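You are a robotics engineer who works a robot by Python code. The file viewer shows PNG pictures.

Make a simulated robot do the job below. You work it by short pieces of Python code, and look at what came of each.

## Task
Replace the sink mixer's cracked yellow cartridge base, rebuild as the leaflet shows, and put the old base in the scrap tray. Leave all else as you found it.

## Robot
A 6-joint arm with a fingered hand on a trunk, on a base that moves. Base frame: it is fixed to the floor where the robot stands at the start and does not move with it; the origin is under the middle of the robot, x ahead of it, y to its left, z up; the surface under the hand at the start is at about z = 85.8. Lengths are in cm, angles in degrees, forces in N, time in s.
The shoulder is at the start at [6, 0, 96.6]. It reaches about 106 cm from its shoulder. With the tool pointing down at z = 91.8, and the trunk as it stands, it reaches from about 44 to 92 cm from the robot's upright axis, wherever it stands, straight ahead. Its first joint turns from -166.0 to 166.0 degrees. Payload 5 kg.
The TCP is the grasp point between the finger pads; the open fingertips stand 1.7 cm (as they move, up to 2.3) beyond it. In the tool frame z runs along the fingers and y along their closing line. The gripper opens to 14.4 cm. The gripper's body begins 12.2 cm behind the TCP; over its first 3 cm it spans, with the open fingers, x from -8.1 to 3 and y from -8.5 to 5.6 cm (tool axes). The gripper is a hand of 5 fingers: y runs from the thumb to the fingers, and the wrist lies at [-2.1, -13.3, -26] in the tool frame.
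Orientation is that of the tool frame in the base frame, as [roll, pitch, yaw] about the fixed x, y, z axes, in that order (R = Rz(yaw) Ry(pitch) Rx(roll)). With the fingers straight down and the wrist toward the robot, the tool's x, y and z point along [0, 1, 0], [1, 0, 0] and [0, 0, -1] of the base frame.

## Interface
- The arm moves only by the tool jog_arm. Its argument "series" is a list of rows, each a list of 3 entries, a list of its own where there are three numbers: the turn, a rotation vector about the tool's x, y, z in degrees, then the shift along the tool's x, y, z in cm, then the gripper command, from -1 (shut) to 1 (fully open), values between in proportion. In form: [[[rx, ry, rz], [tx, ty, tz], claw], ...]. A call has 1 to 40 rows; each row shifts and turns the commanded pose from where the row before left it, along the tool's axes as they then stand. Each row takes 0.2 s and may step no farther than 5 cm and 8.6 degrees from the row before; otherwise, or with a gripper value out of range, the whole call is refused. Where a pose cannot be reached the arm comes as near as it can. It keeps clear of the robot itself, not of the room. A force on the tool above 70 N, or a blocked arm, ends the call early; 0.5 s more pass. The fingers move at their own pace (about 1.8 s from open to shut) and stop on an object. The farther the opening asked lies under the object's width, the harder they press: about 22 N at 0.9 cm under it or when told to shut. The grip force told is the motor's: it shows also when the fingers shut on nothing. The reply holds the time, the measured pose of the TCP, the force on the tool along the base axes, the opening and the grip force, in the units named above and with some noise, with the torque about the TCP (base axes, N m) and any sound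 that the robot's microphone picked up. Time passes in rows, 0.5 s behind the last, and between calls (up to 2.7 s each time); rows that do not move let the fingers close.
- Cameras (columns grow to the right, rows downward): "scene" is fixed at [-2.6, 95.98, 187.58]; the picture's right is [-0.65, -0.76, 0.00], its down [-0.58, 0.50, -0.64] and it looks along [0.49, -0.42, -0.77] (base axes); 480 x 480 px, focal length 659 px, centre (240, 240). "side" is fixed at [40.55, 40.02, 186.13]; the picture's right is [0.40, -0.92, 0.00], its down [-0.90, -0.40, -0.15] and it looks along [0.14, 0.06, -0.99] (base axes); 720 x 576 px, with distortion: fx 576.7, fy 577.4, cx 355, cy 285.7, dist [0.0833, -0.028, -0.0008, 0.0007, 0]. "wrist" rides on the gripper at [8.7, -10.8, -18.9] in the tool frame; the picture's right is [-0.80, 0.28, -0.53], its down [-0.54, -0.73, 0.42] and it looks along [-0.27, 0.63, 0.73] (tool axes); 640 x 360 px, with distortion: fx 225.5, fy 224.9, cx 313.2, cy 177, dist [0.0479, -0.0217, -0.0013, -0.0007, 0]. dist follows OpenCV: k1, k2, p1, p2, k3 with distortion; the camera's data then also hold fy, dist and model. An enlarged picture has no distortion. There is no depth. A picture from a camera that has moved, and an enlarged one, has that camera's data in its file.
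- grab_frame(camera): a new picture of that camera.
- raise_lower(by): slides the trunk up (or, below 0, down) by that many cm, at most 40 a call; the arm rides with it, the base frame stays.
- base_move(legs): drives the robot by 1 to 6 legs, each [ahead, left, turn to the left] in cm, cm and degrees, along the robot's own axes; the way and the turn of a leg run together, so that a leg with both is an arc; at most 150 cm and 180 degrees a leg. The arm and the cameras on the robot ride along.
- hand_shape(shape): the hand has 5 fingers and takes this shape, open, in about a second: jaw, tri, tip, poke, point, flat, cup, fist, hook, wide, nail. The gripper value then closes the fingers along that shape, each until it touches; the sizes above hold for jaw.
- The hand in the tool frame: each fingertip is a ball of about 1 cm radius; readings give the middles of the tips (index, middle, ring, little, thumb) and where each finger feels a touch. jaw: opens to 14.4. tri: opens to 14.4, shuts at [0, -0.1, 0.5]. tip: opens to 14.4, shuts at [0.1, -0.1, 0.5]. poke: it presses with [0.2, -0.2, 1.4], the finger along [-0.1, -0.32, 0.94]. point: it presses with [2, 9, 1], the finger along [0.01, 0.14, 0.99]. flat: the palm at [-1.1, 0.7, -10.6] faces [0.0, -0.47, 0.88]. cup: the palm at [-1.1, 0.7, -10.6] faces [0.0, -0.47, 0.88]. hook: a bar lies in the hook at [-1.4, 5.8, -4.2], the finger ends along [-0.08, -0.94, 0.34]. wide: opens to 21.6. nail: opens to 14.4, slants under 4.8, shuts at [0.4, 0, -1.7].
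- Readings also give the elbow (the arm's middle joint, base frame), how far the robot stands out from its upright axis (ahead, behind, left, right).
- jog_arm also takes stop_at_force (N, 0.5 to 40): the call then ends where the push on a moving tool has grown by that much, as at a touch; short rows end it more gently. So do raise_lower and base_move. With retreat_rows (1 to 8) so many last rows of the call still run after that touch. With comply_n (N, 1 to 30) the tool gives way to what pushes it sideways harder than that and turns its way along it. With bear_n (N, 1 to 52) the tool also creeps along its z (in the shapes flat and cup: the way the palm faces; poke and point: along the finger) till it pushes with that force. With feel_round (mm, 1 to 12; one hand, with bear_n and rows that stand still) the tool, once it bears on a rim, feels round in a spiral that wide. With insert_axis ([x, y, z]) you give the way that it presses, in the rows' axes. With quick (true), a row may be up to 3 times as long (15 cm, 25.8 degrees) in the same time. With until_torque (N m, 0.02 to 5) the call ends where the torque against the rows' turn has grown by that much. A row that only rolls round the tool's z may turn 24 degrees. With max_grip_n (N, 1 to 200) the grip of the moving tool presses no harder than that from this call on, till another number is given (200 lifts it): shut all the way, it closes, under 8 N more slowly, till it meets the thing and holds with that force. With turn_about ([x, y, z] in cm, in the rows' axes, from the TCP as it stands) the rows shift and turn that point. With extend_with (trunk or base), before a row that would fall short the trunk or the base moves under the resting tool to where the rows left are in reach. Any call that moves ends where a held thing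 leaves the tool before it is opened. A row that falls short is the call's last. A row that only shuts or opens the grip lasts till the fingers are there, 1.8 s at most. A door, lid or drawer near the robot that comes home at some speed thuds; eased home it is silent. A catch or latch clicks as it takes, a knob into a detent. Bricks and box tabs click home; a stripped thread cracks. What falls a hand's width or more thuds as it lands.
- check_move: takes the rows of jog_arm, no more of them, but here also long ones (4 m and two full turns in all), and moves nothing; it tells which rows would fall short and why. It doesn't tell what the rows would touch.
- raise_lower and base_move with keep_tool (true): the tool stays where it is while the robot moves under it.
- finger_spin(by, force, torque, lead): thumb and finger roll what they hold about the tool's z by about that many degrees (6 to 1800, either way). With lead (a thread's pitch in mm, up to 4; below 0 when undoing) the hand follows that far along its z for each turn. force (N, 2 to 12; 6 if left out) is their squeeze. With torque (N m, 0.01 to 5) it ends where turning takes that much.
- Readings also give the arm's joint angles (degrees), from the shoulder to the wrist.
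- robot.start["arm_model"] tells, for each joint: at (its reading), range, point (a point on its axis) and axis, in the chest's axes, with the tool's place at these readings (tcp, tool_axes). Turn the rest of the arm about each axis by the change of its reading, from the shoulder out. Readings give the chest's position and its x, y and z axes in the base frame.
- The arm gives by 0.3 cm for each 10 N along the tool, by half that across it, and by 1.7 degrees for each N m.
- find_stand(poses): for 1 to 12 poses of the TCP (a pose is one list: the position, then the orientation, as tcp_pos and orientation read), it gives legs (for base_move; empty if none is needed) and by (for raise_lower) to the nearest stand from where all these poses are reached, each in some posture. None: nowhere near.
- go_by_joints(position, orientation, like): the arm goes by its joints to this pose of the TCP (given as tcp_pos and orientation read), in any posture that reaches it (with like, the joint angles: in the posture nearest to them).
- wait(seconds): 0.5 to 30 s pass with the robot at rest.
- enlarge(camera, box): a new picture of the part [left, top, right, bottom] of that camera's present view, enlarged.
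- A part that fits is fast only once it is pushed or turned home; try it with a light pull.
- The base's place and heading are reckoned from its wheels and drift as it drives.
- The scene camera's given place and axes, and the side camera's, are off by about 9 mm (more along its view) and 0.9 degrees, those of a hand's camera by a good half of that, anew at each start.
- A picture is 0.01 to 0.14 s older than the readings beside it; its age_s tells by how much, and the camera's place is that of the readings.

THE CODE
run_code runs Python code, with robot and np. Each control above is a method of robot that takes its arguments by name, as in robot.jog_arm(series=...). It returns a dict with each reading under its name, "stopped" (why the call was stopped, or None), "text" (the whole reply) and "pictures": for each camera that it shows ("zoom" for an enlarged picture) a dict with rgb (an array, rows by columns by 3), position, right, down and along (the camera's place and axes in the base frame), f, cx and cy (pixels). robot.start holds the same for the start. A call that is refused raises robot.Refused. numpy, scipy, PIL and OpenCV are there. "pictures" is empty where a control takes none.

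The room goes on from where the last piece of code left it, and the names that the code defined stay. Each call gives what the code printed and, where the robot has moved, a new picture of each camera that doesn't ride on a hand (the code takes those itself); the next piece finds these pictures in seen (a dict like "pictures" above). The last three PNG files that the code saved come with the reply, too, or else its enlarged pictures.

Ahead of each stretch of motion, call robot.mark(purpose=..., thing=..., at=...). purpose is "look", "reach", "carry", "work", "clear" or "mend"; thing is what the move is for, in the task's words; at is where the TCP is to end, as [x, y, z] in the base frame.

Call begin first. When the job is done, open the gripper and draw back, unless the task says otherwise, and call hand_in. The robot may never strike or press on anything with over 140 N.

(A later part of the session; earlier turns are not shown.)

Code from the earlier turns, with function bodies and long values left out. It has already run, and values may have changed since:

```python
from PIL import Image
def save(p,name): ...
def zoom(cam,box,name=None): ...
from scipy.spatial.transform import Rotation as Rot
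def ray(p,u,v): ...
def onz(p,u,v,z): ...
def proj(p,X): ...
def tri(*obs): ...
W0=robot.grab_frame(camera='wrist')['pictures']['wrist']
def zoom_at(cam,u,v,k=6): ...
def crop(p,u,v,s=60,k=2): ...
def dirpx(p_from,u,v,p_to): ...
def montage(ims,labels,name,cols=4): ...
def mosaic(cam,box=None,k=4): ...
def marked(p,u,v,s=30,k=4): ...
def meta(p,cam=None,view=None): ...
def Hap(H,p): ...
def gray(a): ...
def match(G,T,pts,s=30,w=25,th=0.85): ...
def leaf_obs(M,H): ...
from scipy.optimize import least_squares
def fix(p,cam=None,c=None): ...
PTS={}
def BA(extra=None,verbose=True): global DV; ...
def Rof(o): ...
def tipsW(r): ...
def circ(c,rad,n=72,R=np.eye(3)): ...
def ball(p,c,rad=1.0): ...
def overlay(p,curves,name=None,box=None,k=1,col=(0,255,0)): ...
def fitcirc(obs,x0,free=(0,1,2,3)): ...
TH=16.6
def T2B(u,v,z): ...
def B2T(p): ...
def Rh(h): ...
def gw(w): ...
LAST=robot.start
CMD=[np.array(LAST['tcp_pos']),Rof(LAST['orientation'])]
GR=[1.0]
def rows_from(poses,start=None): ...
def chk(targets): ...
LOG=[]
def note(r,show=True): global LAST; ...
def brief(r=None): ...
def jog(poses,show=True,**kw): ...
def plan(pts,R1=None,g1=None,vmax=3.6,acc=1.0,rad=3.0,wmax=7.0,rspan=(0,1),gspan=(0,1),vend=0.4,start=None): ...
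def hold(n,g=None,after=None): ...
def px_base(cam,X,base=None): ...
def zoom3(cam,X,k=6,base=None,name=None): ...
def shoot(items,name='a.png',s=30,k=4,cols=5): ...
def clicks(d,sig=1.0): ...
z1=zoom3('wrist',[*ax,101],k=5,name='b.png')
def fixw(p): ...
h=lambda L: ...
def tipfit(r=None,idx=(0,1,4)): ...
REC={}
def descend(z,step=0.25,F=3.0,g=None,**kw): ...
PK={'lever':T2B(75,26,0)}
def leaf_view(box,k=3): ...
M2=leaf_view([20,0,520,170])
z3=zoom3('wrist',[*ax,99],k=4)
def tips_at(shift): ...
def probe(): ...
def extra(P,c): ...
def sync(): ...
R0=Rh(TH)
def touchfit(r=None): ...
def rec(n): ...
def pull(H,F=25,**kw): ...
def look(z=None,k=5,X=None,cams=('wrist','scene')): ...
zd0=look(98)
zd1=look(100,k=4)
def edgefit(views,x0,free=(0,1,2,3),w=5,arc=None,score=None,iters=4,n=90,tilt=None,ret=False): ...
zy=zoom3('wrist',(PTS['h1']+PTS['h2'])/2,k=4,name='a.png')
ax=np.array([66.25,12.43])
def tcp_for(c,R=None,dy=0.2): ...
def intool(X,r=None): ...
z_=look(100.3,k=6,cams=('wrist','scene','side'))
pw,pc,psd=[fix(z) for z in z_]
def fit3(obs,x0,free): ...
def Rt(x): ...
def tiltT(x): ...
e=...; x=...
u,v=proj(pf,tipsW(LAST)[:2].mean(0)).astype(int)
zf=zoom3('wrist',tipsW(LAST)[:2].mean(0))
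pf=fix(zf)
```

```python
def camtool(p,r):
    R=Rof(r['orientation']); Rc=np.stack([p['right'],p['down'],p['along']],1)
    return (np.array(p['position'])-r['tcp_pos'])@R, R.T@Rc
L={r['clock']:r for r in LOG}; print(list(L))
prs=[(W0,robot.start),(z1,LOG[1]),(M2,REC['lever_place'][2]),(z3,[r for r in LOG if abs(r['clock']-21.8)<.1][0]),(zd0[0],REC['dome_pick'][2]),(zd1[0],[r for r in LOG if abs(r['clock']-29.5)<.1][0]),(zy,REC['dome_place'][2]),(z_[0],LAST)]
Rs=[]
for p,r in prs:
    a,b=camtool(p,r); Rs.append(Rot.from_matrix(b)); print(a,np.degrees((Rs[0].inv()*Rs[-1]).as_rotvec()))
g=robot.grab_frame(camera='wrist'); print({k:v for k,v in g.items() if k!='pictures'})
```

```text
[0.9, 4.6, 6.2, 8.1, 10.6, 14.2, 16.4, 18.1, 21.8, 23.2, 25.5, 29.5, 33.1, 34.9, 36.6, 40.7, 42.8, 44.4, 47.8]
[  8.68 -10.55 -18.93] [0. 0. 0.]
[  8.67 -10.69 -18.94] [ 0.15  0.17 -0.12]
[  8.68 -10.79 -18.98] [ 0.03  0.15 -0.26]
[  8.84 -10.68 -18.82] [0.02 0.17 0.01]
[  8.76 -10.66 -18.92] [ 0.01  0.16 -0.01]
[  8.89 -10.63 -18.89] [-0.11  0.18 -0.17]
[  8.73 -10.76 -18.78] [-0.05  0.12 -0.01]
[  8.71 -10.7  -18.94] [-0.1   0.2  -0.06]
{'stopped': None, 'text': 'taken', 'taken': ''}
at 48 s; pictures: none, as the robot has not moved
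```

```python
CT=[camtool(p,r) for p,r in prs]
def true_pose(add=True):
    p=robot.grab_frame(camera='wrist')['pictures']['wrist']
    if add: CT.append(camtool(p,LAST))
    a=np.mean([c[0] for c in CT],0); B=Rot.from_matrix([c[1] for c in CT]).mean().as_matrix()
    Rc=np.stack([p['right'],p['down'],p['along']],1); u_,_,v_=np.linalg.svd(Rc); R=u_@v_@B.T
    return np.array(p['position'])-R@a,R
TP=[None,None]
_jog=jog
def jog(poses,show=True,**kw):
    r=_jog(poses,show,**kw); TP[0],TP[1]=true_pose(); LOG[-1]['true']=(TP[0].copy(),TP[1].copy()); LOG[-1]['cmd']=(CMD[0].copy(),CMD[1].copy())
    if show: print('    cmd',CMD[0],'true',TP[0],'dT',B2T(TP[0]-CMD[0]),'drot',B2T(np.degrees(Rot.from_matrix(TP[1]@CMD[1].T).as_rotvec())))
    return r
def tipsW(r=None): return TP[0]+np.array(LAST['fingertips'])@TP[1].T
def touchW(): return [None if t is None else TP[0]+TP[1]@np.array(t) for t in LAST.get('touch',[None]*5)]
def intool(X): return (np.array(X)-TP[0])@TP[1]
def rec(n): REC[n]=(CMD[0].copy(),CMD[1].copy(),{k:v for k,v in LAST.items() if k!='pictures'},TP[0].copy(),TP[1].copy())
xring=x.copy()
Rr=Rt(xring)@R0
robot.mark(purpose='mend',thing='red ring',at=(xring[:3]+[0,0,.45]).tolist())
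jog(plan([xring[:3]+Rt(xring)[:,2]*3.2],Rr,vmax=1,acc=0.6))
brief(note(robot.hand_shape(shape='tip'),False)); GR[0]=1.0
jog([(CMD[0],CMD[1],gw(5.6))])
```

```text
t 49.0 tcp [65.15, 11.89, 103.61] ori [168.8, 1.4, 106.4] F [1.1, -1.0, -0.9] M [-0.03, -0.01, 0.02] w 5.38 gf 0.1 stop None
    fingertips: [[1.35, 3.63, 0.46], [-1.25, 3.73, 0.55], [-3.59, -0.94, -7.97], [-5.14, -1.21, -8.7], [-0.02, -3.79, 0.44]]
    joint angles: [-7.1, -3.9, 0.0, 107.0, 3.7, 34.1, -26.9]
    joints allow a turn about the tool's z of: [0.0, -110.0]
    cmd [ 65.15  11.96 103.51] true [ 65.16  11.99 103.53] dT [0.02 0.03 0.02] drot [-0.08 -0.18 -0.04]
t 49.9 tcp [65.14, 11.9, 103.61] ori [168.8, 1.4, 106.4] F [0.2, 0.3, 0.1] M [0.0, 0.0, 0.0] w 13.34 gf 0.0 stop None
    fingertips: [[0.31, 7.93, 0.55], [-1.24, -0.51, -6.24], [-3.59, -0.94, -7.97], [-5.14, -1.21, -8.7], [-0.01, -8.14, 0.32]]
    joint angles: [-7.1, -3.8, 0.0, 107.0, 3.6, 34.2, -26.8]
t 52.4 tcp [65.14, 11.9, 103.6] ori [168.8, 1.4, 106.4] F [0.2, -0.4, 0.6] M [0.02, -0.01, -0.02] w 5.48 gf 0.1 stop None
    mean force: [-0.15, -0.16, 0.03]
    fingertips: [[0.03, 3.82, 0.63], [-1.18, -0.43, -6.74], [-3.59, -0.94, -7.97], [-5.06, -1.17, -8.83], [0.03, -3.85, 0.51]]
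    joint angles: [-7.1, -3.8, 0.0, 106.9, 3.6, 34.2, -26.9]
    joints allow a turn about the tool's z of: [0.0, -110.0]
    cmd [ 65.15  11.96 103.51] true [ 65.15  12.   103.54] dT [0.01 0.03 0.03] drot [-0.06 -0.12 -0.03]
at 52 s; pictures: scene, side
```

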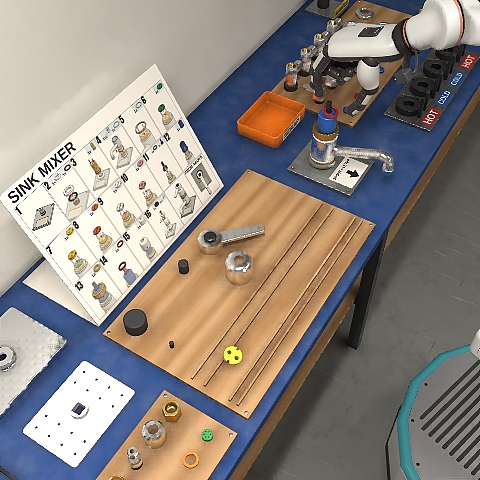

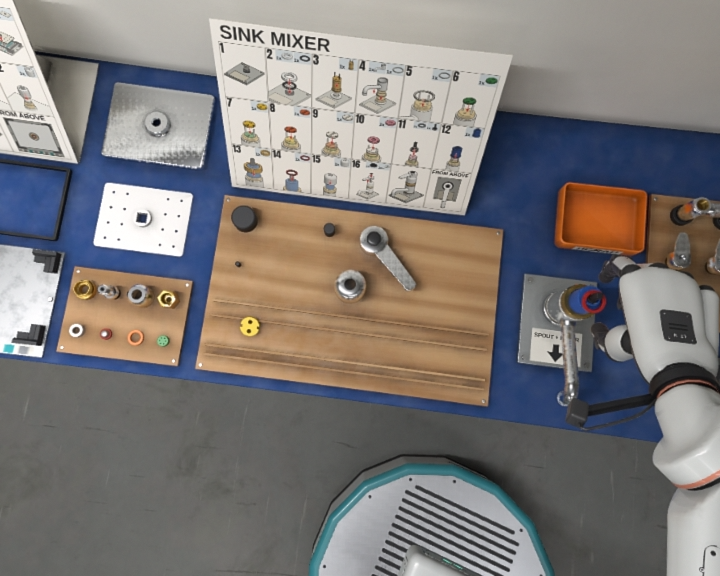

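```python
def Rx(a): return Rot.from_rotvec(np.radians([a,0,0])).as_matrix()
Rg=Rr@Rx(-1.5)
print('tool y',B2T(Rg[:,1]),B2T(Rr[:,1]))
t=xring[:3]-Rg@np.array([0.02,0,0.5])
jog(plan([t],Rg,gw(5.0),vmax=1.0,acc=0.5,vend=0.3))
print(intool(xring[:3]))
jog(hold(3,-1),max_grip_n=5); print([None if a is None else B2T(a) for a in touchW()])
z_=look(100.3,k=6,cams=('wrist','scene','side'))
```

```text
tool y [0.98 0.   0.22] [0.98 0.   0.19]
t 53.6 tcp [65.48, 11.99, 101.05] ori [167.6, 1.5, 106.5] F [0.2, 0.1, 0.1] M [-0.02, 0.03, 0.0] w 5.03 gf 0.0 stop None
    fingertips: [[0.15, 3.49, 0.6], [-1.33, -0.54, -6.75], [-3.59, -0.94, -7.97], [-5.15, -1.17, -8.78], [0.0, -3.6, 0.39]]
    joint angles: [-6.9, -3.2, 0.0, 110.5, 8.3, 28.1, -28.6]
    joints allow a turn about the tool's z of: [0.0, 0.0]
    cmd [ 65.67  12.03 100.86] true [ 65.35  11.89 101.02] dT [-0.34 -0.04  0.16] drot [-0.12  0.2   0.02]
[0.07 0.3  0.72]
t 55.7 tcp [65.51, 11.98, 101.04] ori [167.5, 1.5, 106.5] F [0.8, -0.1, 1.0] M [0.01, -0.04, -0.03] w 2.82 gf 4.5 stop None
    mean force: [0.3, 0.25, 0.38]
    fingertips: [[0.01, 2.28, 0.62], [-1.23, -0.53, -7.83], [-3.53, -0.89, -8.8], [-5.18, -0.87, -9.73], [0.01, -2.67, 0.39]]
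    touch: [[0.1, 1.61, 0.57], -, -, -, [0.18, -1.7, 0.42]]
    joint angles: [-6.9, -3.1, 0.0, 110.5, 8.4, 27.9, -28.6]
    joints allow a turn about the tool's z of: [0.0, 0.0]
    cmd [ 65.67  12.03 100.86] true [ 65.4   11.9  101.01] dT [-0.3  -0.05  0.15] drot [-0.14  0.15  0.02]
[array([ 67.76,  -7.19, 100.8 ]), None, None, None, array([ 64.5 ,  -7.12, 100.22])]
at 56 s; pictures: scene, side, a.png, b.png, c.png
```

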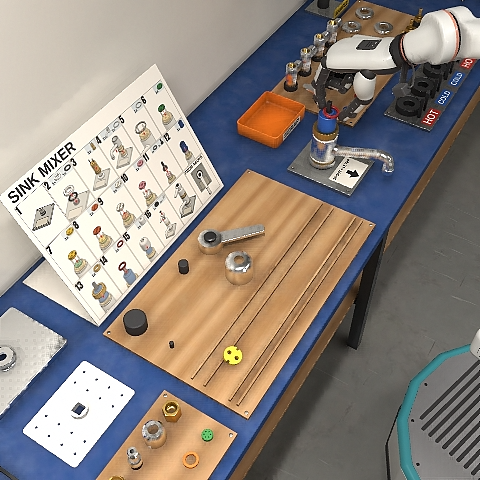

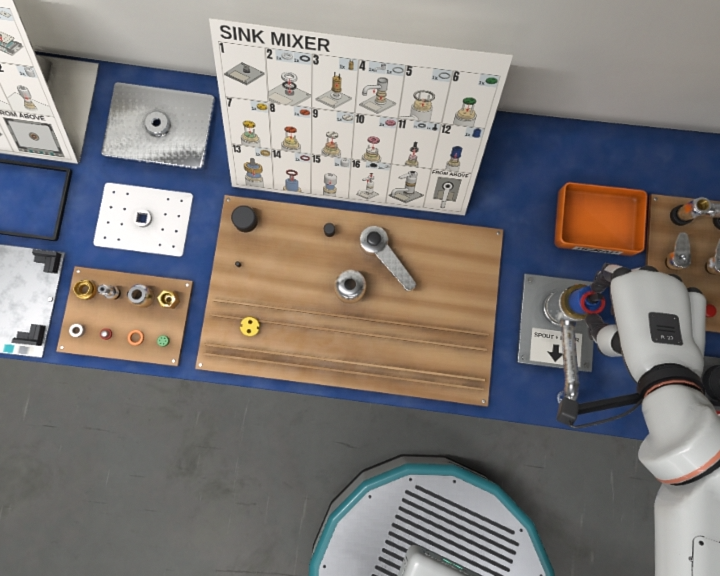

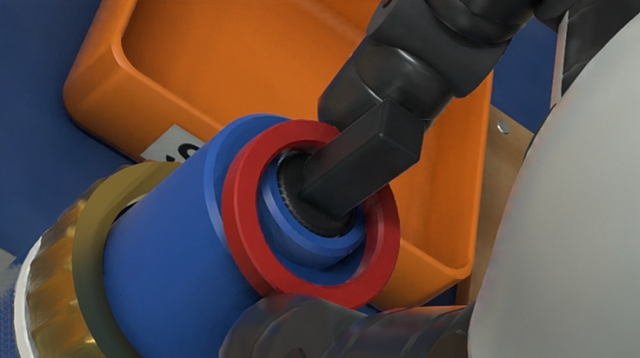

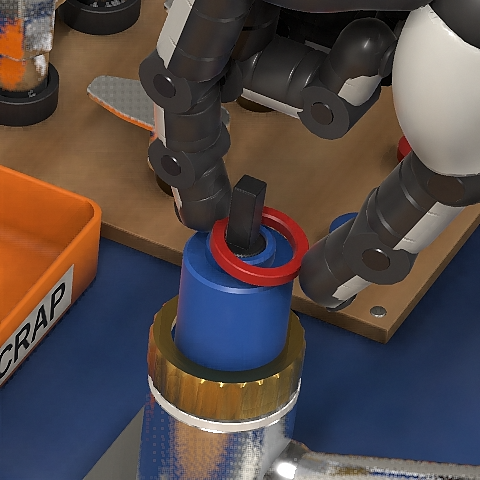

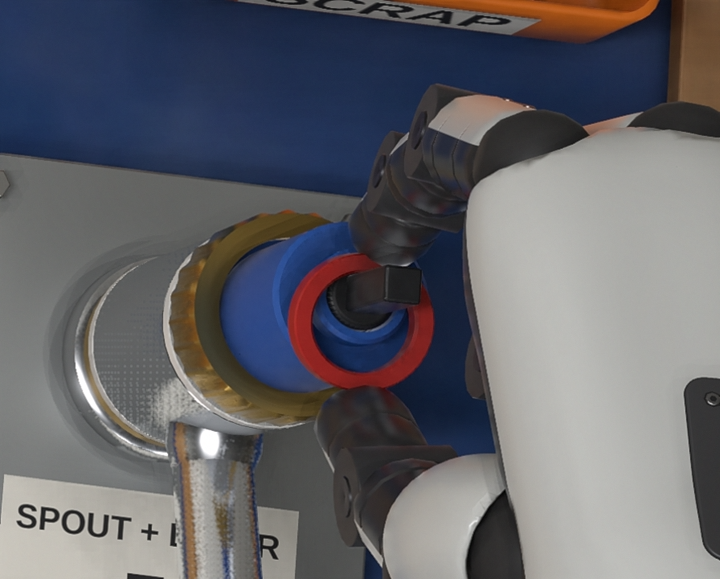

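```python
robot.mark(purpose='carry',thing='red ring',at=[*ax,105.2])
p_=plan([TP[0]+[0.25,0.15,0.9],[ax[0]-.05,ax[1]-.05,103.2],[*ax,105.2]],R0,vmax=0.6,acc=0.3,vend=0.25,rad=0.6,rspan=(0.15,0.9))
jog(p_,stop_at_force=6)
z_=look(X=TP[0]-[0,0,.5],k=6,cams=('wrist','scene','side'))
```

```text
t 58.1 tcp [66.3, 12.47, 105.13] ori [-179.9, 0.1, 106.5] F [-1.0, 0.2, 0.6] M [0.01, -0.02, 0.0] w 2.8 gf 5.1 stop None
    fingertips: [[0.01, 2.28, 0.62], [-1.25, -0.43, -8.16], [-3.57, -0.73, -9.02], [-5.24, -0.92, -9.75], [0.01, -2.67, 0.39]]
    touch: [[0.08, 1.47, 0.6], -, -, -, [0.14, -1.83, 0.49]]
    joint angles: [-7.8, 5.4, 0.0, 90.3, -8.0, 55.9, -26.5]
    joints allow a turn about the tool's z of: [110.0, -90.0]
    cmd [ 66.25  12.43 105.2 ] true [ 66.37  12.51 105.07] dT [ 0.14  0.04 -0.13] drot [-0.2   0.14 -0.1 ]
at 58 s; pictures: scene, side, a.png, b.png, c.png
```

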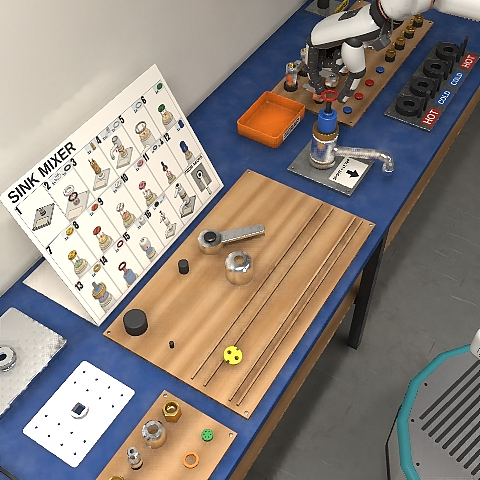

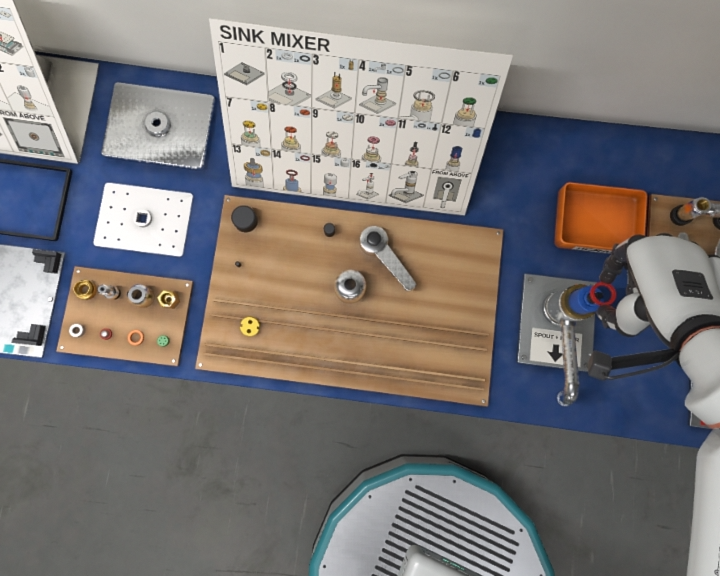

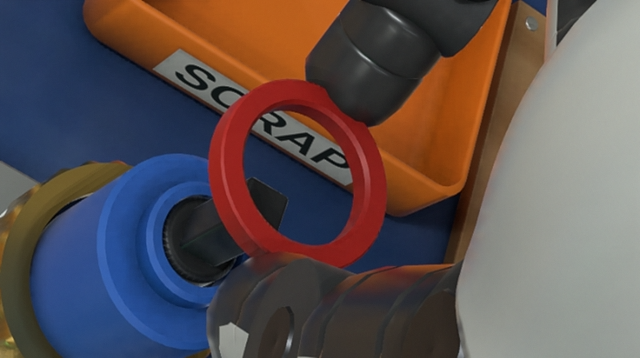

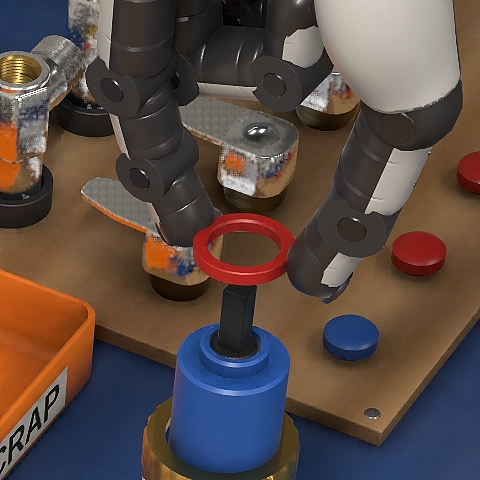

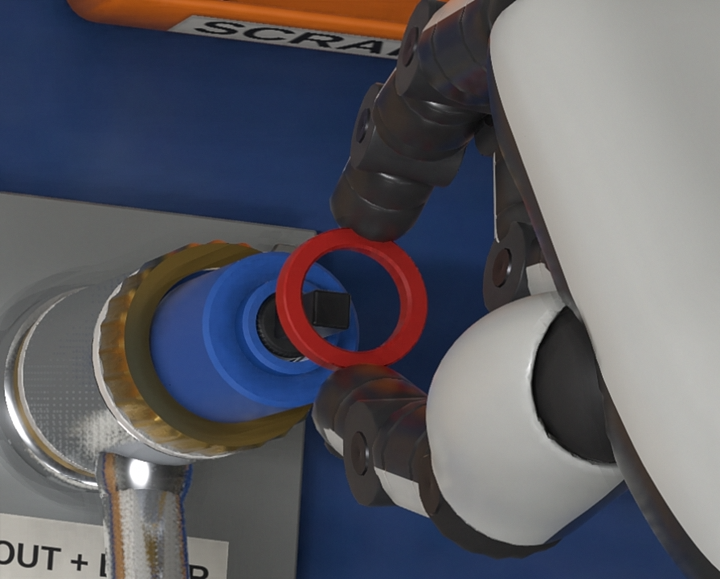

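```python
pw,pc,psd=[fix(z) for z in z_]
x,e=fit3([(pw,[(223,150),(290,81),(386,190),(245,108),(240,215),(360,255)]),(pc,[(194,240),(293,244),(243,214),(243,274)]),(psd,[(288,298),(427,300),(357,229),(357,367)])],[*ax,104.5,1.65],range(6))
x,e=edgefit([(pw,[(40,190),(290,350)]),(pc,[(0,360)]),(psd,[(40,190),(240,350)])],x,free=range(6),w=3,score=[1,-.5,-.5]) if 0 else (x,e)
print(x,e,'tool',intool(x[:3]),'tilt',tiltT(x))
overlay(pw,[circ(x[:3],x[3],R=Rt(x))],'a.png',k=2)
AM=robot.start['arm_model']; CH=np.array([0.01,0.04,96.6])
def fk(q,ch=None):
    R=np.eye(3);t=np.zeros(3)
    for i in range(7):
        if i==2: continue
        Ri=Rot.from_rotvec(np.radians(q[i]-AM['at'][i])*np.array(AM['axis'][i])).as_matrix(); pt=np.array(AM['point'][i])
        t=t+R@(pt-Ri@pt); R=R@Ri
    return R@np.array(AM['tcp'])+t+(CH if ch is None else ch),R@np.array(AM['tool_axes']).T
def ik(p,R,q0=None,dz=0):
    q0=np.array(LAST['joint angles'] if q0 is None else q0,float)
    def res(y):
        a,b=fk(np.insert(y,2,0),CH+[0,0,dz]); return np.r_[a-p,30*Rot.from_matrix(b@R.T).as_rotvec()]
    s=least_squares(res,np.delete(q0,2)); return s.x.round(0),round(s.cost,3)
print(fk(LAST['joint angles'])[0],TP[0])
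for n,p in [('mix',[*ax,96]),('r2 v30',T2B(52.5,30,87.5)),('r2 v18',T2B(52.5,18,87.5)),('r2 v7',T2B(52.5,7,87.5)),('r1 v7',T2B(59.7,7,87.5)),('r1 v18',T2B(59.7,18,87.5)),('back',T2B(72,10,88)),('new',T2B(57,45,87.5)),('tray',T2B(83,-12,88))]:
    print(n,ik(np.array(p),R0),ik(np.array(p),R0,dz=15),chk([(np.array([p[0],p[1],106]),R0),(np.array(p),R0)]).split('\n')[0])
print(chk([(xring[:3]-Rg@np.array([0.02,0,0.5]),Rg)]), ik(xring[:3],Rg))
```

```text
[ 66.13  12.69 104.65   1.64   1.37   0.69] 0.051 tool [ 0.25 -0.18  0.41] tilt [ 0.27 -1.51]
[ 66.14  12.25 105.27] [ 66.37  12.51 105.07]
mix (array([ -8.,   7., 101.,  -2.,  41., -25.]), np.float64(0.0)) (array([ -8.,  17., 112.,  15.,  18., -30.]), np.float64(0.0)) every row is in reach
r2 v30 (array([-58.,   6., 115., -53.,  43.,  59.]), np.float64(0.0)) (array([-58.,  21., 121., -78.,  29.,  97.]), np.float64(0.0)) every row is in reach
r2 v18 (array([-44.,  -5., 127., -44.,  33.,  47.]), np.float64(0.0)) (array([-44.,  13., 133.,  96., -19., -64.]), np.float64(0.0)) every row is in reach
r2 v7 (array([-28., -11., 133., -25.,  26.,  19.]), np.float64(0.0)) (array([-28.,   8., 140.,  61.,  -9., -47.]), np.float64(0.0)) every row is in reach
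r1 v7 (array([-26.,   1., 121., -22.,  26.,  15.]), np.float64(0.0)) (array([-26.,  17., 127.,  86.,  -7., -75.]), np.float64(0.0)) every row is in reach
r1 v18 (array([-40.,   5., 116., -39.,  32.,  39.]), np.float64(0.0)) (array([-40.,  20., 122., 107., -17., -80.]), np.float64(0.0)) every row is in reach
back (array([-27.,  19.,  97., -22.,  32.,  12.]), np.float64(0.0)) (array([-27.,  31., 103., -38.,  13.,  39.]), np.float64(0.0)) every row is in reach
new (array([-66.,  27.,  87., -53.,  55.,  57.]), np.float64(0.0)) (array([-66.,  38.,  93., -63.,  41.,  79.]), np.float64(0.0)) every row is in reach
tray (array([ -6.,  38.,  69.,  -0.,  43., -29.]), np.float64(0.0)) (array([ -6.,  47.,  76.,  12.,  25., -32.]), np.float64(0.0)) every row is in reach
every row is in reach
fingertips at the last pose, as now bent (base frame): [[67.9, 12.7, 100.8], [63.9, 10.4, 108.7], [64.0, 8.1, 109.6], [64.2, 6.4, 110.3], [63.2, 11.3, 99.9]] (array([ -7.,  -2., 111.,   9.,  27., -29.]), np.float64(0.0))
at 58 s; pictures: scene, side, a.png
```

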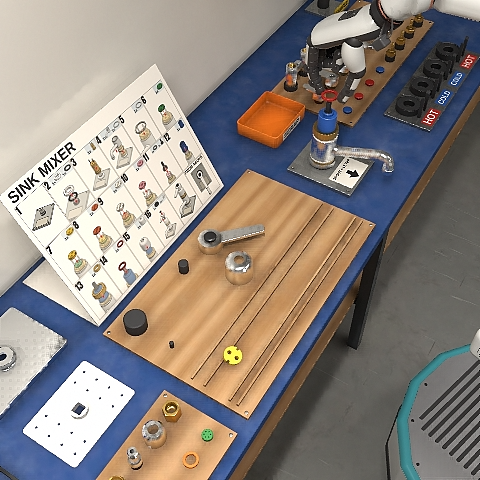

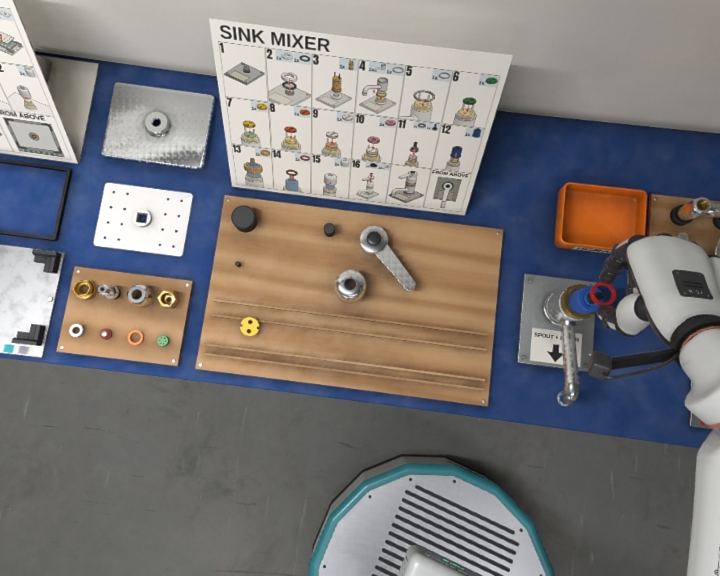

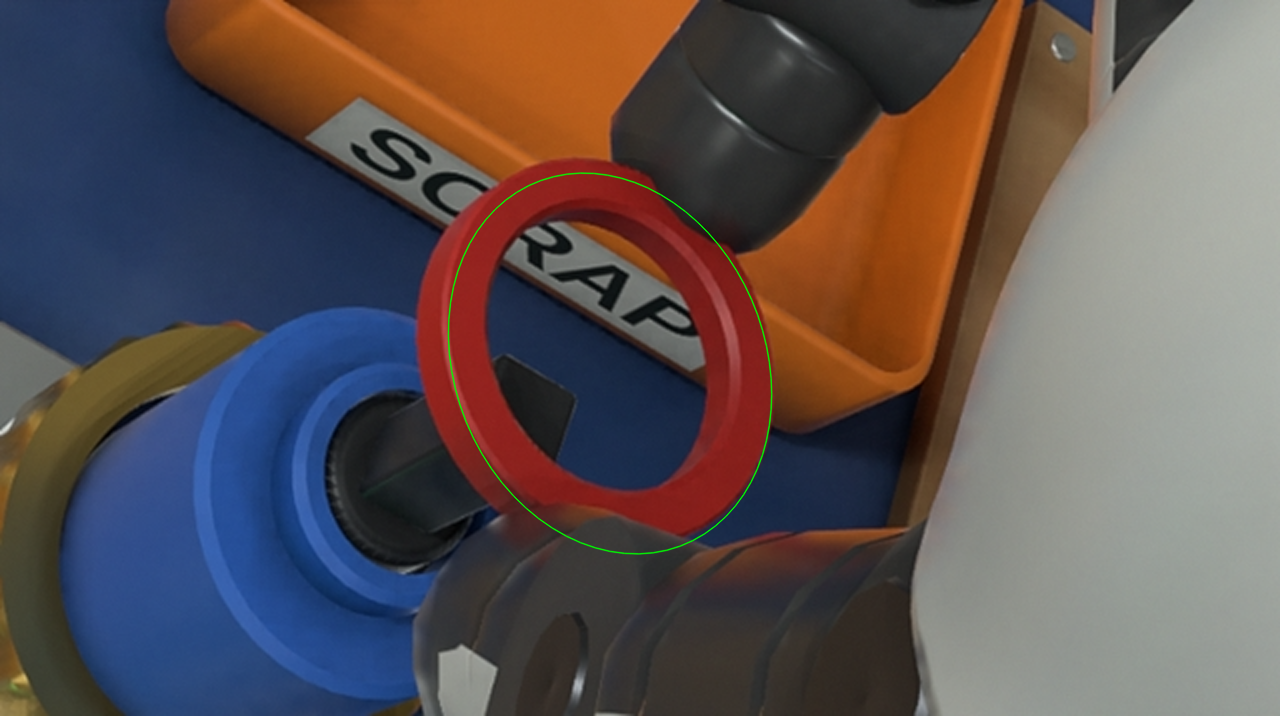

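```python
PK['red']=T2B(52.5,36,0); t=PK['red']-R0@np.array([0.2,-0.18,0])
robot.mark(purpose='carry',thing='red ring',at=[t[0],t[1],87.5])
p_=plan([T2B(63,4,105.5),T2B(54,30,98),t+[0,0,93],t+[0,0,88.2]],R0,rad=6,acc=0.8)
print(len(p_)); jog(p_)
descend(87.2,step=0.12,F=2.0); rec('red_place')
z_=look(X=TP[0]-[0,0,.5],k=6,cams=('wrist','scene'))
```

```text
19
t 62.4 tcp [40.15, 49.33, 88.33] ori [-179.9, 0.1, 106.5] F [-0.1, -0.4, 0.6] M [-0.01, -0.01, 0.0] w 2.8 gf 5.2 stop None
    fingertips: [[0.01, 2.28, 0.62], [-1.25, -0.43, -8.16], [-3.57, -0.73, -9.02], [-5.24, -0.92, -9.75], [0.01, -2.67, 0.39]]
    touch: [[0.15, 1.5, 0.55], -, -, -, [0.29, -1.87, 0.49]]
    joint angles: [-63.3, 11.2, 0.0, 107.2, -53.7, 49.1, 60.1]
    joints allow a turn about the tool's z of: [110.0, -30.0]
    cmd [40.26 49.36 88.2 ] true [40.18 49.38 88.38] dT [-0.07  0.04  0.18] drot [-0.2   0.12 -0.03]
t 64.5 tcp [40.06, 49.43, 87.56] ori [-179.9, 0.1, 106.5] F [0.4, 0.4, -0.9] M [-0.01, -0.03, -0.02] w 2.8 gf 5.6 stop stopped in row 8: the force on the tool changed by as much as was asked; the commanded pose now lies on the row's line, as far along as the tool got
    fingertips: [[0.01, 2.28, 0.62], [-1.25, -0.43, -8.16], [-3.57, -0.73, -9.02], [-5.24, -0.92, -9.75], [0.01, -2.67, 0.39]]
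    touch: [[0.13, 1.6, 0.54], -, -, -, [0.25, -1.71, 0.39]]
    joint angles: [-63.3, 11.7, 0.0, 107.6, -54.2, 48.3, 61.3]
    joints allow a turn about the tool's z of: [120.0, -20.0]
    stopped in row 8: the force on the tool changed by as much as was asked; the commanded pose now lies on the row's line, as far along as the tool got
    cmd [40.24 49.35 87.57] true [40.09 49.44 87.58] dT [-0.12  0.13  0.  ] drot [-0.16  0.14 -0.12]
at 64 s; pictures: scene, side, a.png, b.png
```

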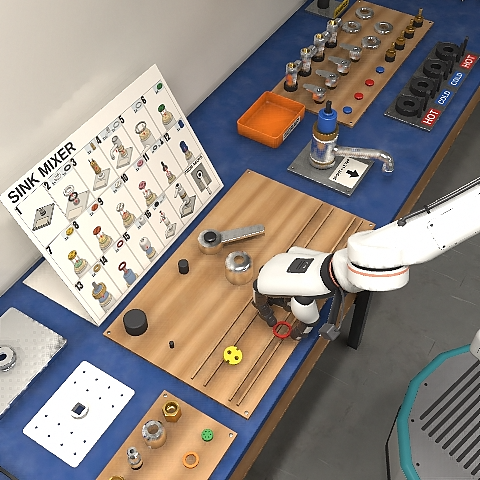

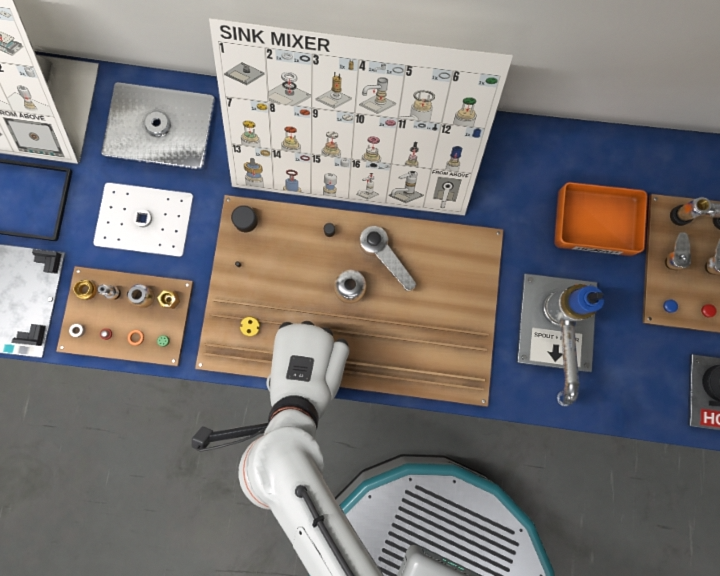

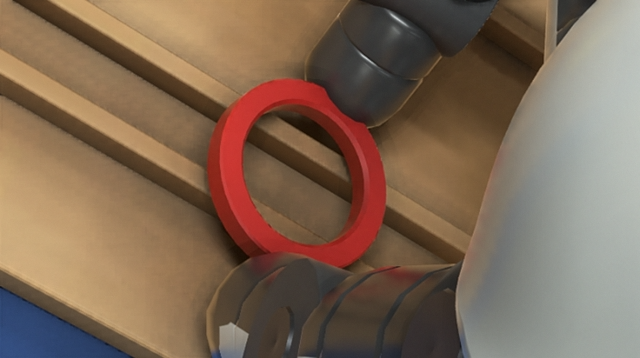

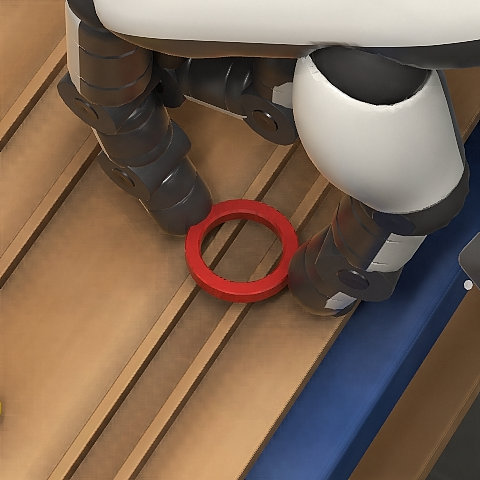

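```python
robot.mark(purpose='clear',thing='red ring',at=(CMD[0]+[0,0,5]).tolist())
jog([(CMD[0],CMD[1],gw(w)) for w in (3.4,4.0,4.8)],show=False)
t=tcp_for([*ax,95.65],dy=0.14)
robot.mark(purpose='reach',thing='brass nut',at=t.tolist())
p_=plan([CMD[0]+[0,0,9],T2B(63,6,106.5),[t[0],t[1],106]],R0,gw(9),rad=6,gspan=(0.2,0.9))
jog(p_)
brief(note(robot.hand_shape(shape='tri'),False)); GR[0]=1.0
jog(plan([t],R0,gw(7.4),vmax=2.0,acc=0.6,vend=0.3,gspan=(0,.8)))
z_=look(96,k=5,cams=('wrist','scene')); zoom3('side',PK['red']+[0,0,86.8],name='c.png');
```

```text
t 71.5 tcp [66.24, 12.44, 106.1] ori [-179.9, 0.0, 106.5] F [0.4, -0.7, -0.2] M [0.0, 0.02, -0.01] w 8.96 gf 0.1 stop None
    fingertips: [[0.05, 5.46, 0.59], [-1.2, -0.49, -6.7], [-3.47, -1.06, -7.85], [-5.16, -1.18, -8.8], [-0.07, -5.67, 0.44]]
    joint angles: [-7.8, 5.5, 0.0, 88.7, -8.6, 57.7, -26.9]
    joints allow a turn about the tool's z of: [110.0, -90.0]
    cmd [ 66.12  12.39 106.  ] true [ 66.33  12.36 106.21] dT [ 0.2  -0.09  0.21] drot [-0.09  0.08 -0.01]
t 72.4 tcp [66.24, 12.45, 106.09] ori [-179.9, 0.1, 106.5] F [-0.1, 0.1, -0.5] M [-0.03, 0.0, 0.02] w 13.76 gf 0.0 stop None
    fingertips: [[1.22, 8.08, 0.54], [-1.29, 7.66, 0.64], [-3.47, -1.06, -7.85], [-5.16, -1.18, -8.8], [-0.03, -8.32, 0.24]]
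    joint angles: [-7.8, 5.5, 0.0, 88.7, -8.7, 57.7, -26.9]
t 74.8 tcp [65.95, 12.39, 95.63] ori [-179.8, 0.0, 106.5] F [0.3, -0.2, -0.1] M [0.0, 0.01, 0.0] w 7.7 gf 5.1 stop None
    fingertips: [[1.17, 4.69, 0.67], [-1.15, 4.73, 0.6], [-3.48, -0.95, -7.82], [-5.14, -1.21, -8.81], [0.0, -5.03, 0.48]]
    joint angles: [-7.7, 6.9, 0.0, 101.9, -1.5, 40.6, -25.0]
    joints allow a turn about the tool's z of: [130.0, -100.0]
    cmd [66.12 12.39 95.65] true [65.92 12.25 95.52] dT [-0.23 -0.08 -0.13] drot [-0.05  0.21 -0.18]
at 75 s; pictures: scene, side, a.png, b.png, c.png
```

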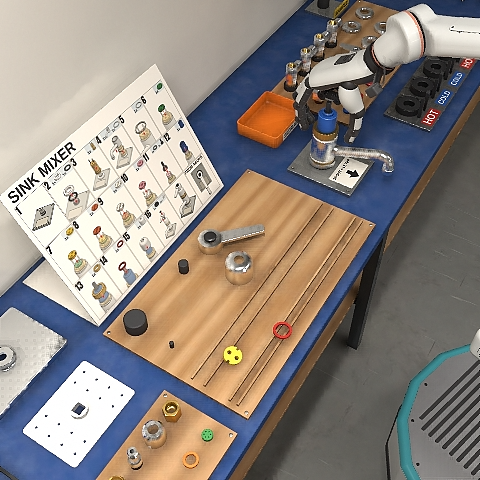

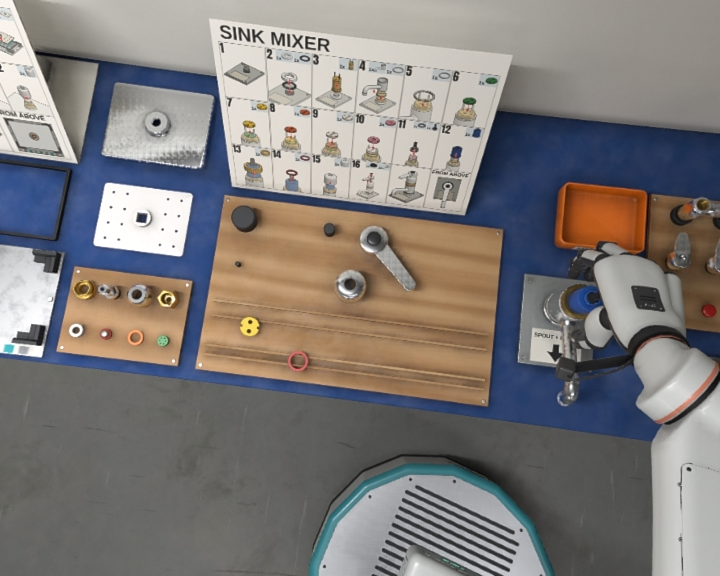

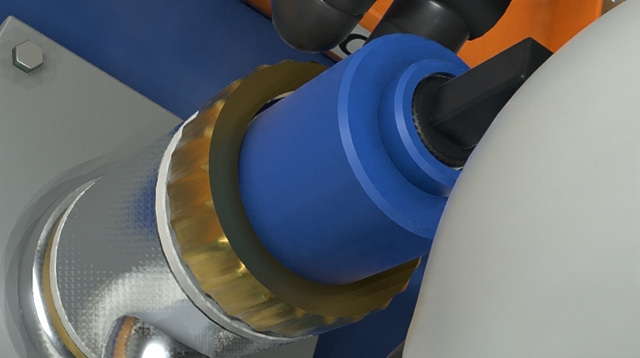

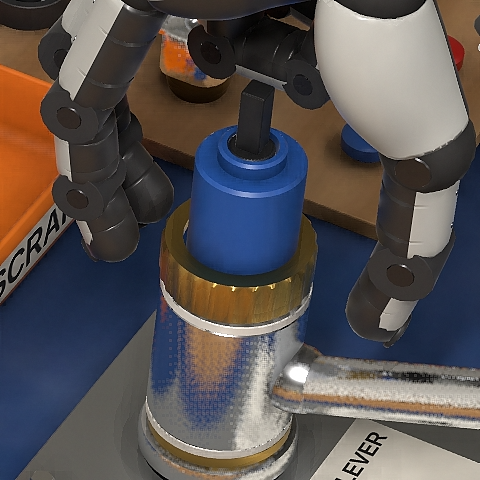

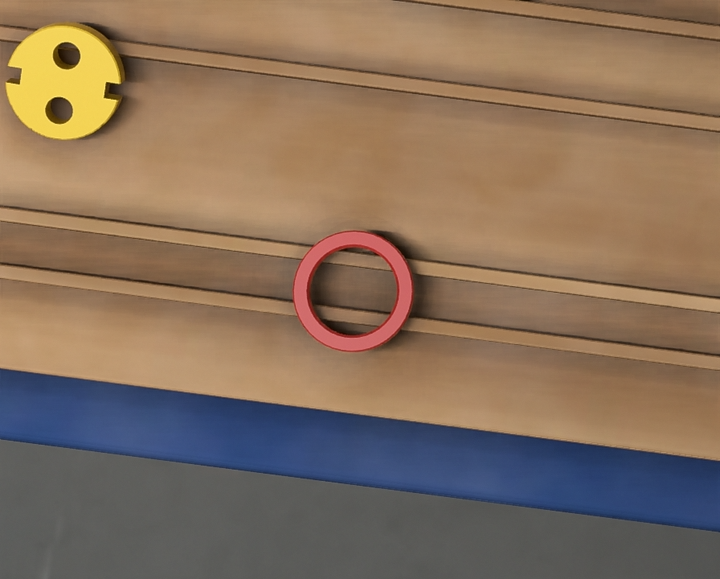

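```python
pw=fix(z_[0])
print('nut from wrist',edgefit([(pw,[(95,230)])],[*ax,96.0,2.66],free=(0,1),w=8))
print('b1',proj(pw,PTS['b1']))
c=CMD[0]+T2B(0.15,0.05,0.05)
jog([(c,CMD[1],gw(7.0)),(c,CMD[1],-1),(c,CMD[1],-1),(c,CMD[1],-1)],max_grip_n=18); print([None if a is None else a for a in touchW()]); rec('nut_pick')
zn0=look(96,k=5,cams=('wrist','scene'))
robot.mark(purpose='work',thing='brass nut',at=(CMD[0]+[0,0,9]).tolist())
pull(1.8,F=20)
z_=look(97,k=5,cams=('wrist','scene'))
```

```text
nut from wrist (array([66.23, 12.32, 96.  ,  2.66,  0.  ,  0.  ]), 0.33)
b1 [29.19 47.55]
t 77.1 tcp [66.25, 12.43, 95.59] ori [-179.9, 0.0, 106.5] F [0.2, 1.1, 0.5] M [0.03, 0.0, 0.05] w 4.69 gf 18.0 stop None
    mean force: [-0.05, 0.09, 0.53]
    fingertips: [[1.3, 3.23, 0.53], [-1.26, 3.18, 0.51], [-3.52, -0.93, -8.87], [-5.2, -0.88, -9.68], [0.0, -3.65, 0.37]]
    touch: [[1.05, 2.48, 0.51], [-1.04, 2.53, 0.49], -, -, [0.1, -2.72, 0.38]]
    joint angles: [-7.8, 7.2, 0.0, 101.4, -1.5, 40.6, -24.9]
    joints allow a turn about the tool's z of: [130.0, -100.0]
    cmd [66.25 12.48 95.7 ] true [66.29 12.35 95.71] dT [ 0.   -0.14  0.01] drot [-0.07  0.15 -0.  ]
[array([68.36, 14.06, 95.19]), array([69.01, 12.07, 95.21]), None, None, array([63.65, 11.66, 95.33])]
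t 78.8 tcp [66.26, 12.5, 97.58] ori [179.9, 0.2, 106.5] F [-0.1, 0.0, -1.5] M [-0.01, -0.03, -0.05] w 3.64 gf 18.0 stop None
    fingertips: [[1.21, 2.36, 0.5], [-1.15, 2.92, 0.59], [-3.55, -0.55, -9.24], [-5.27, -0.86, -9.94], [0.23, -2.58, 0.32]]
    touch: [[0.83, 2.23, 1.12], [-0.6, 2.48, 1.58], -, -, [-0.03, -1.87, 0.49]]
    joint angles: [-8.0, 6.5, 0.0, 99.6, -3.0, 43.4, -24.7]
    joints allow a turn about the tool's z of: [130.0, -100.0]
    cmd [66.25 12.48 97.5 ] true [66.21 12.5  97.56] dT [-0.03  0.03  0.06] drot [-0.14 -0.09 -0.11]
at 79 s; pictures: scene, side, a.png, b.png
```

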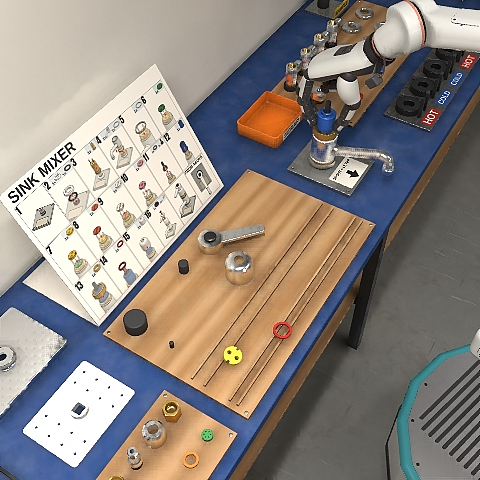

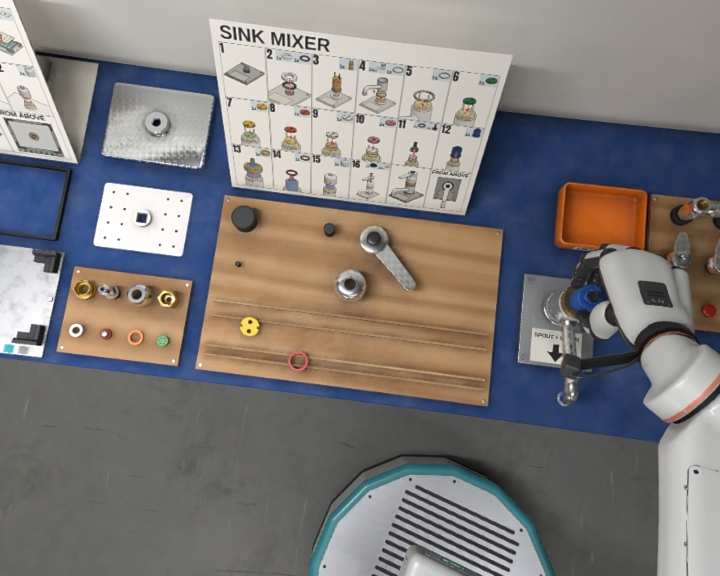

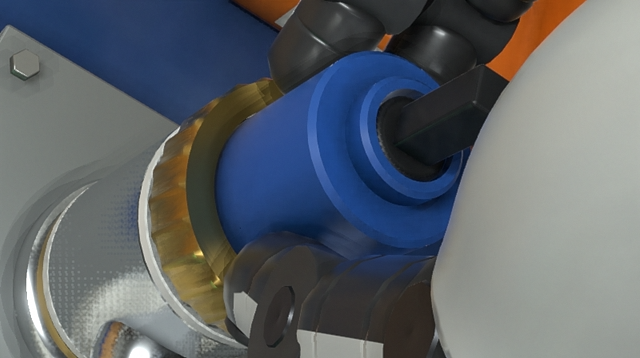

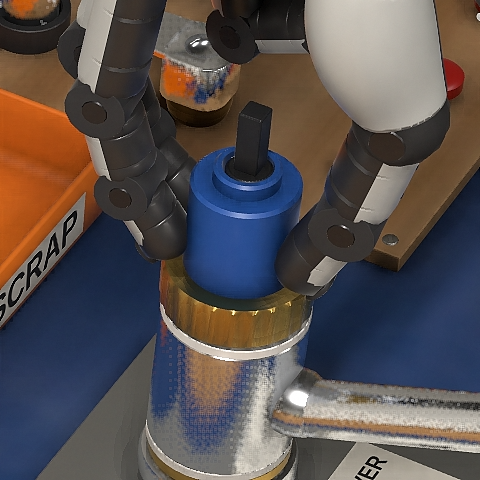

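```python
robot.mark(purpose='reach',thing='brass nut',at=[*ax,95.55])
jog([(CMD[0],CMD[1],gw(6.6))],show=False)
hs=TH+0
c=tcp_for([*ax,95.55],dy=-0.05)
jog(plan([c],R0,gw(6.6),vmax=1.0,acc=0.6,vend=0.3),show=False)
jog(hold(3,-1),max_grip_n=22); print(touchW()); rec('nut_pick')
zn0=look(95.5,k=5,cams=('wrist','scene'))
def turn_poses(deg,step=6.0,dz=0.0,g=None,c=None):
    c=np.array([*ax,0.]) if c is None else c; n=int(np.ceil(abs(deg)/step)); out=[]
    for a in np.linspace(0,1,n+1)[1:]:
        Q=Rot.from_euler('z',deg*a,degrees=True).as_matrix(); out.append((c+Q@(CMD[0]-c)+[0,0,dz*a],Q@CMD[1],GR[0] if g is None else g))
    return out
robot.mark(purpose='work',thing='brass nut',at=CMD[0].tolist())
jog(turn_poses(40,step=4),until_torque=0.6)
zn1=look(95.5,k=5,cams=('wrist','scene')); save(zn0[1],'c.png')
```

```text
t 83.2 tcp [66.43, 12.26, 95.49] ori [-179.8, 0.1, 106.5] F [0.9, 0.3, -0.4] M [-0.01, 0.04, 0.06] w 4.57 gf 21.3 stop None
    mean force: [0.13, -0.11, -0.2]
    fingertips: [[1.18, 3.1, 0.65], [-1.27, 3.13, 0.47], [-3.48, -0.91, -8.75], [-5.09, -1.02, -9.53], [0.05, -3.57, 0.4]]
    touch: [[1.0, 2.48, 0.61], [-1.11, 2.45, 0.47], -, -, [0.12, -2.81, 0.41]]
    joint angles: [-7.8, 7.4, 0.0, 101.4, -1.5, 40.6, -25.0]
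    joints allow a turn about the tool's z of: [130.0, -100.0]
    cmd [66.3  12.44 95.55] true [66.38 12.33 95.38] dT [ 0.04 -0.14 -0.17] drot [-0.16  0.19 -0.05]
[array([68.47, 13.99, 94.76]), array([69.04, 11.96, 94.91]), None, None, array([63.65, 11.64, 94.98])]
t 85.6 tcp [66.46, 12.46, 95.52] ori [179.9, 0.2, 146.6] F [3.2, 2.3, 0.5] M [-0.02, 0.02, -0.02] w 4.47 gf 21.9 stop None
    fingertips: [[1.23, 3.23, 0.58], [-1.25, 3.12, 0.65], [-3.59, -0.77, -9.26], [-5.3, -0.84, -9.97], [0.05, -3.57, 0.4]]
    touch: [[1.07, 2.46, 0.54], [-1.04, 2.43, 0.57], -, -, [0.15, -2.84, 0.38]]
    joint angles: [-0.1, 16.9, 0.0, 89.1, 18.5, 67.0, -90.9]
    joints allow a turn about the tool's z of: [170.0, -60.0]
    cmd [66.28 12.47 95.55] true [66.4  12.41 95.59] dT [ 0.1  -0.1   0.04] drot [ 0.04 -0.22  0.04]
at 86 s; pictures: scene, side, a.png, b.png, c.png
```

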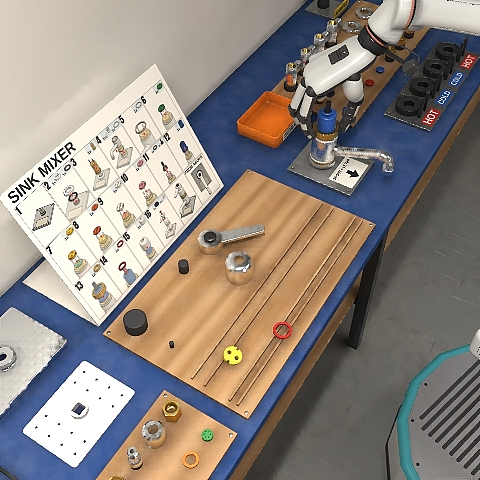

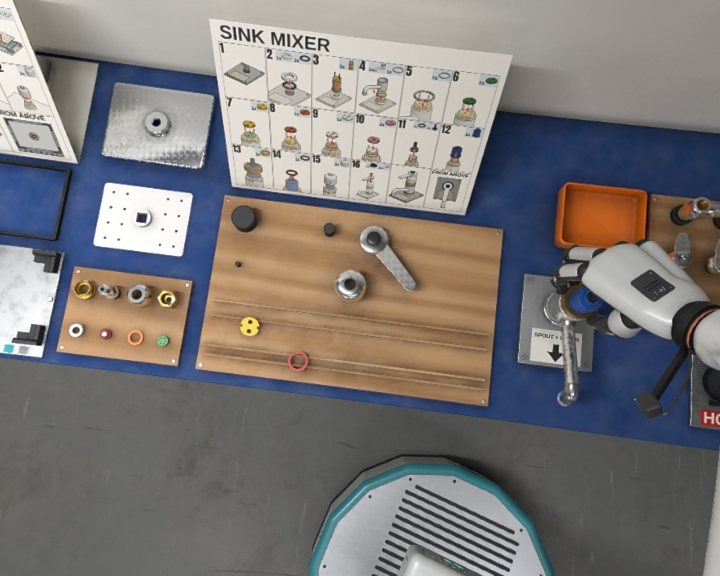

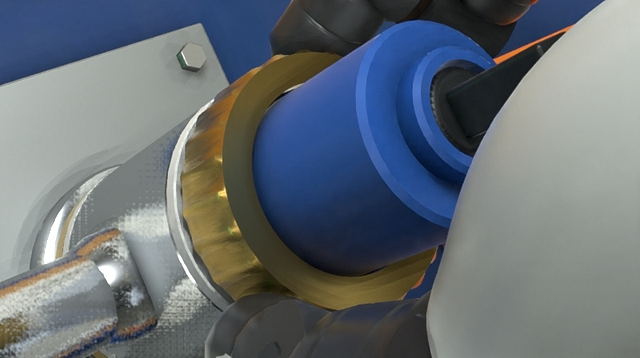

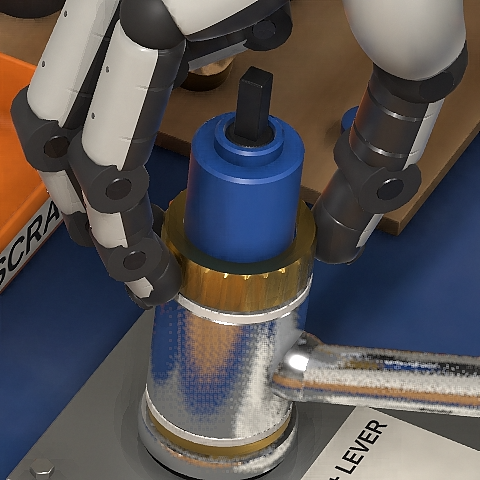

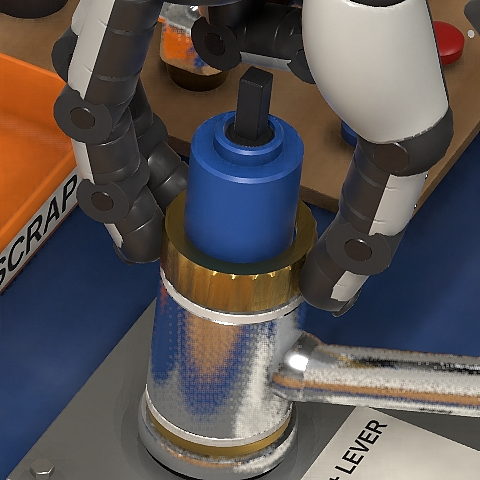

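```python
def pair(zs_,box,name,k=8):
    ims=[Image.fromarray(z['rgb']).crop(box).resize(((box[2]-box[0])*k,(box[3]-box[1])*k),Image.BICUBIC) for z in zs_]
    montage(ims,[str(i) for i in range(len(ims))],name,cols=len(ims))
pair([zn0[1],zn1[1]],(205,245,285,335),'a.png',k=7)
for z in (zn0[1],zn1[1]):
    p=fix(z); print(z['cx'],z['cy'],edgefit([(p,[(100,170)])],[*ax,96.0,2.03],free=(2,),w=4,n=360),edgefit([(p,[(100,170)])],[*ax,94.3,2.72],free=(2,),w=4,n=360))
```

```text
-276.0 906.0 (array([66.25, 12.43, 96.11,  2.03,  0.  ,  0.  ]), 0.24) (array([66.25, 12.43, 94.33,  2.72,  0.  ,  0.  ]), 0.47)
-276.0 906.0 (array([66.25, 12.43, 96.13,  2.03,  0.  ,  0.  ]), 0.23) (array([66.25, 12.43, 94.33,  2.72,  0.  ,  0.  ]), 0.47)
at 86 s; pictures: a.png
```

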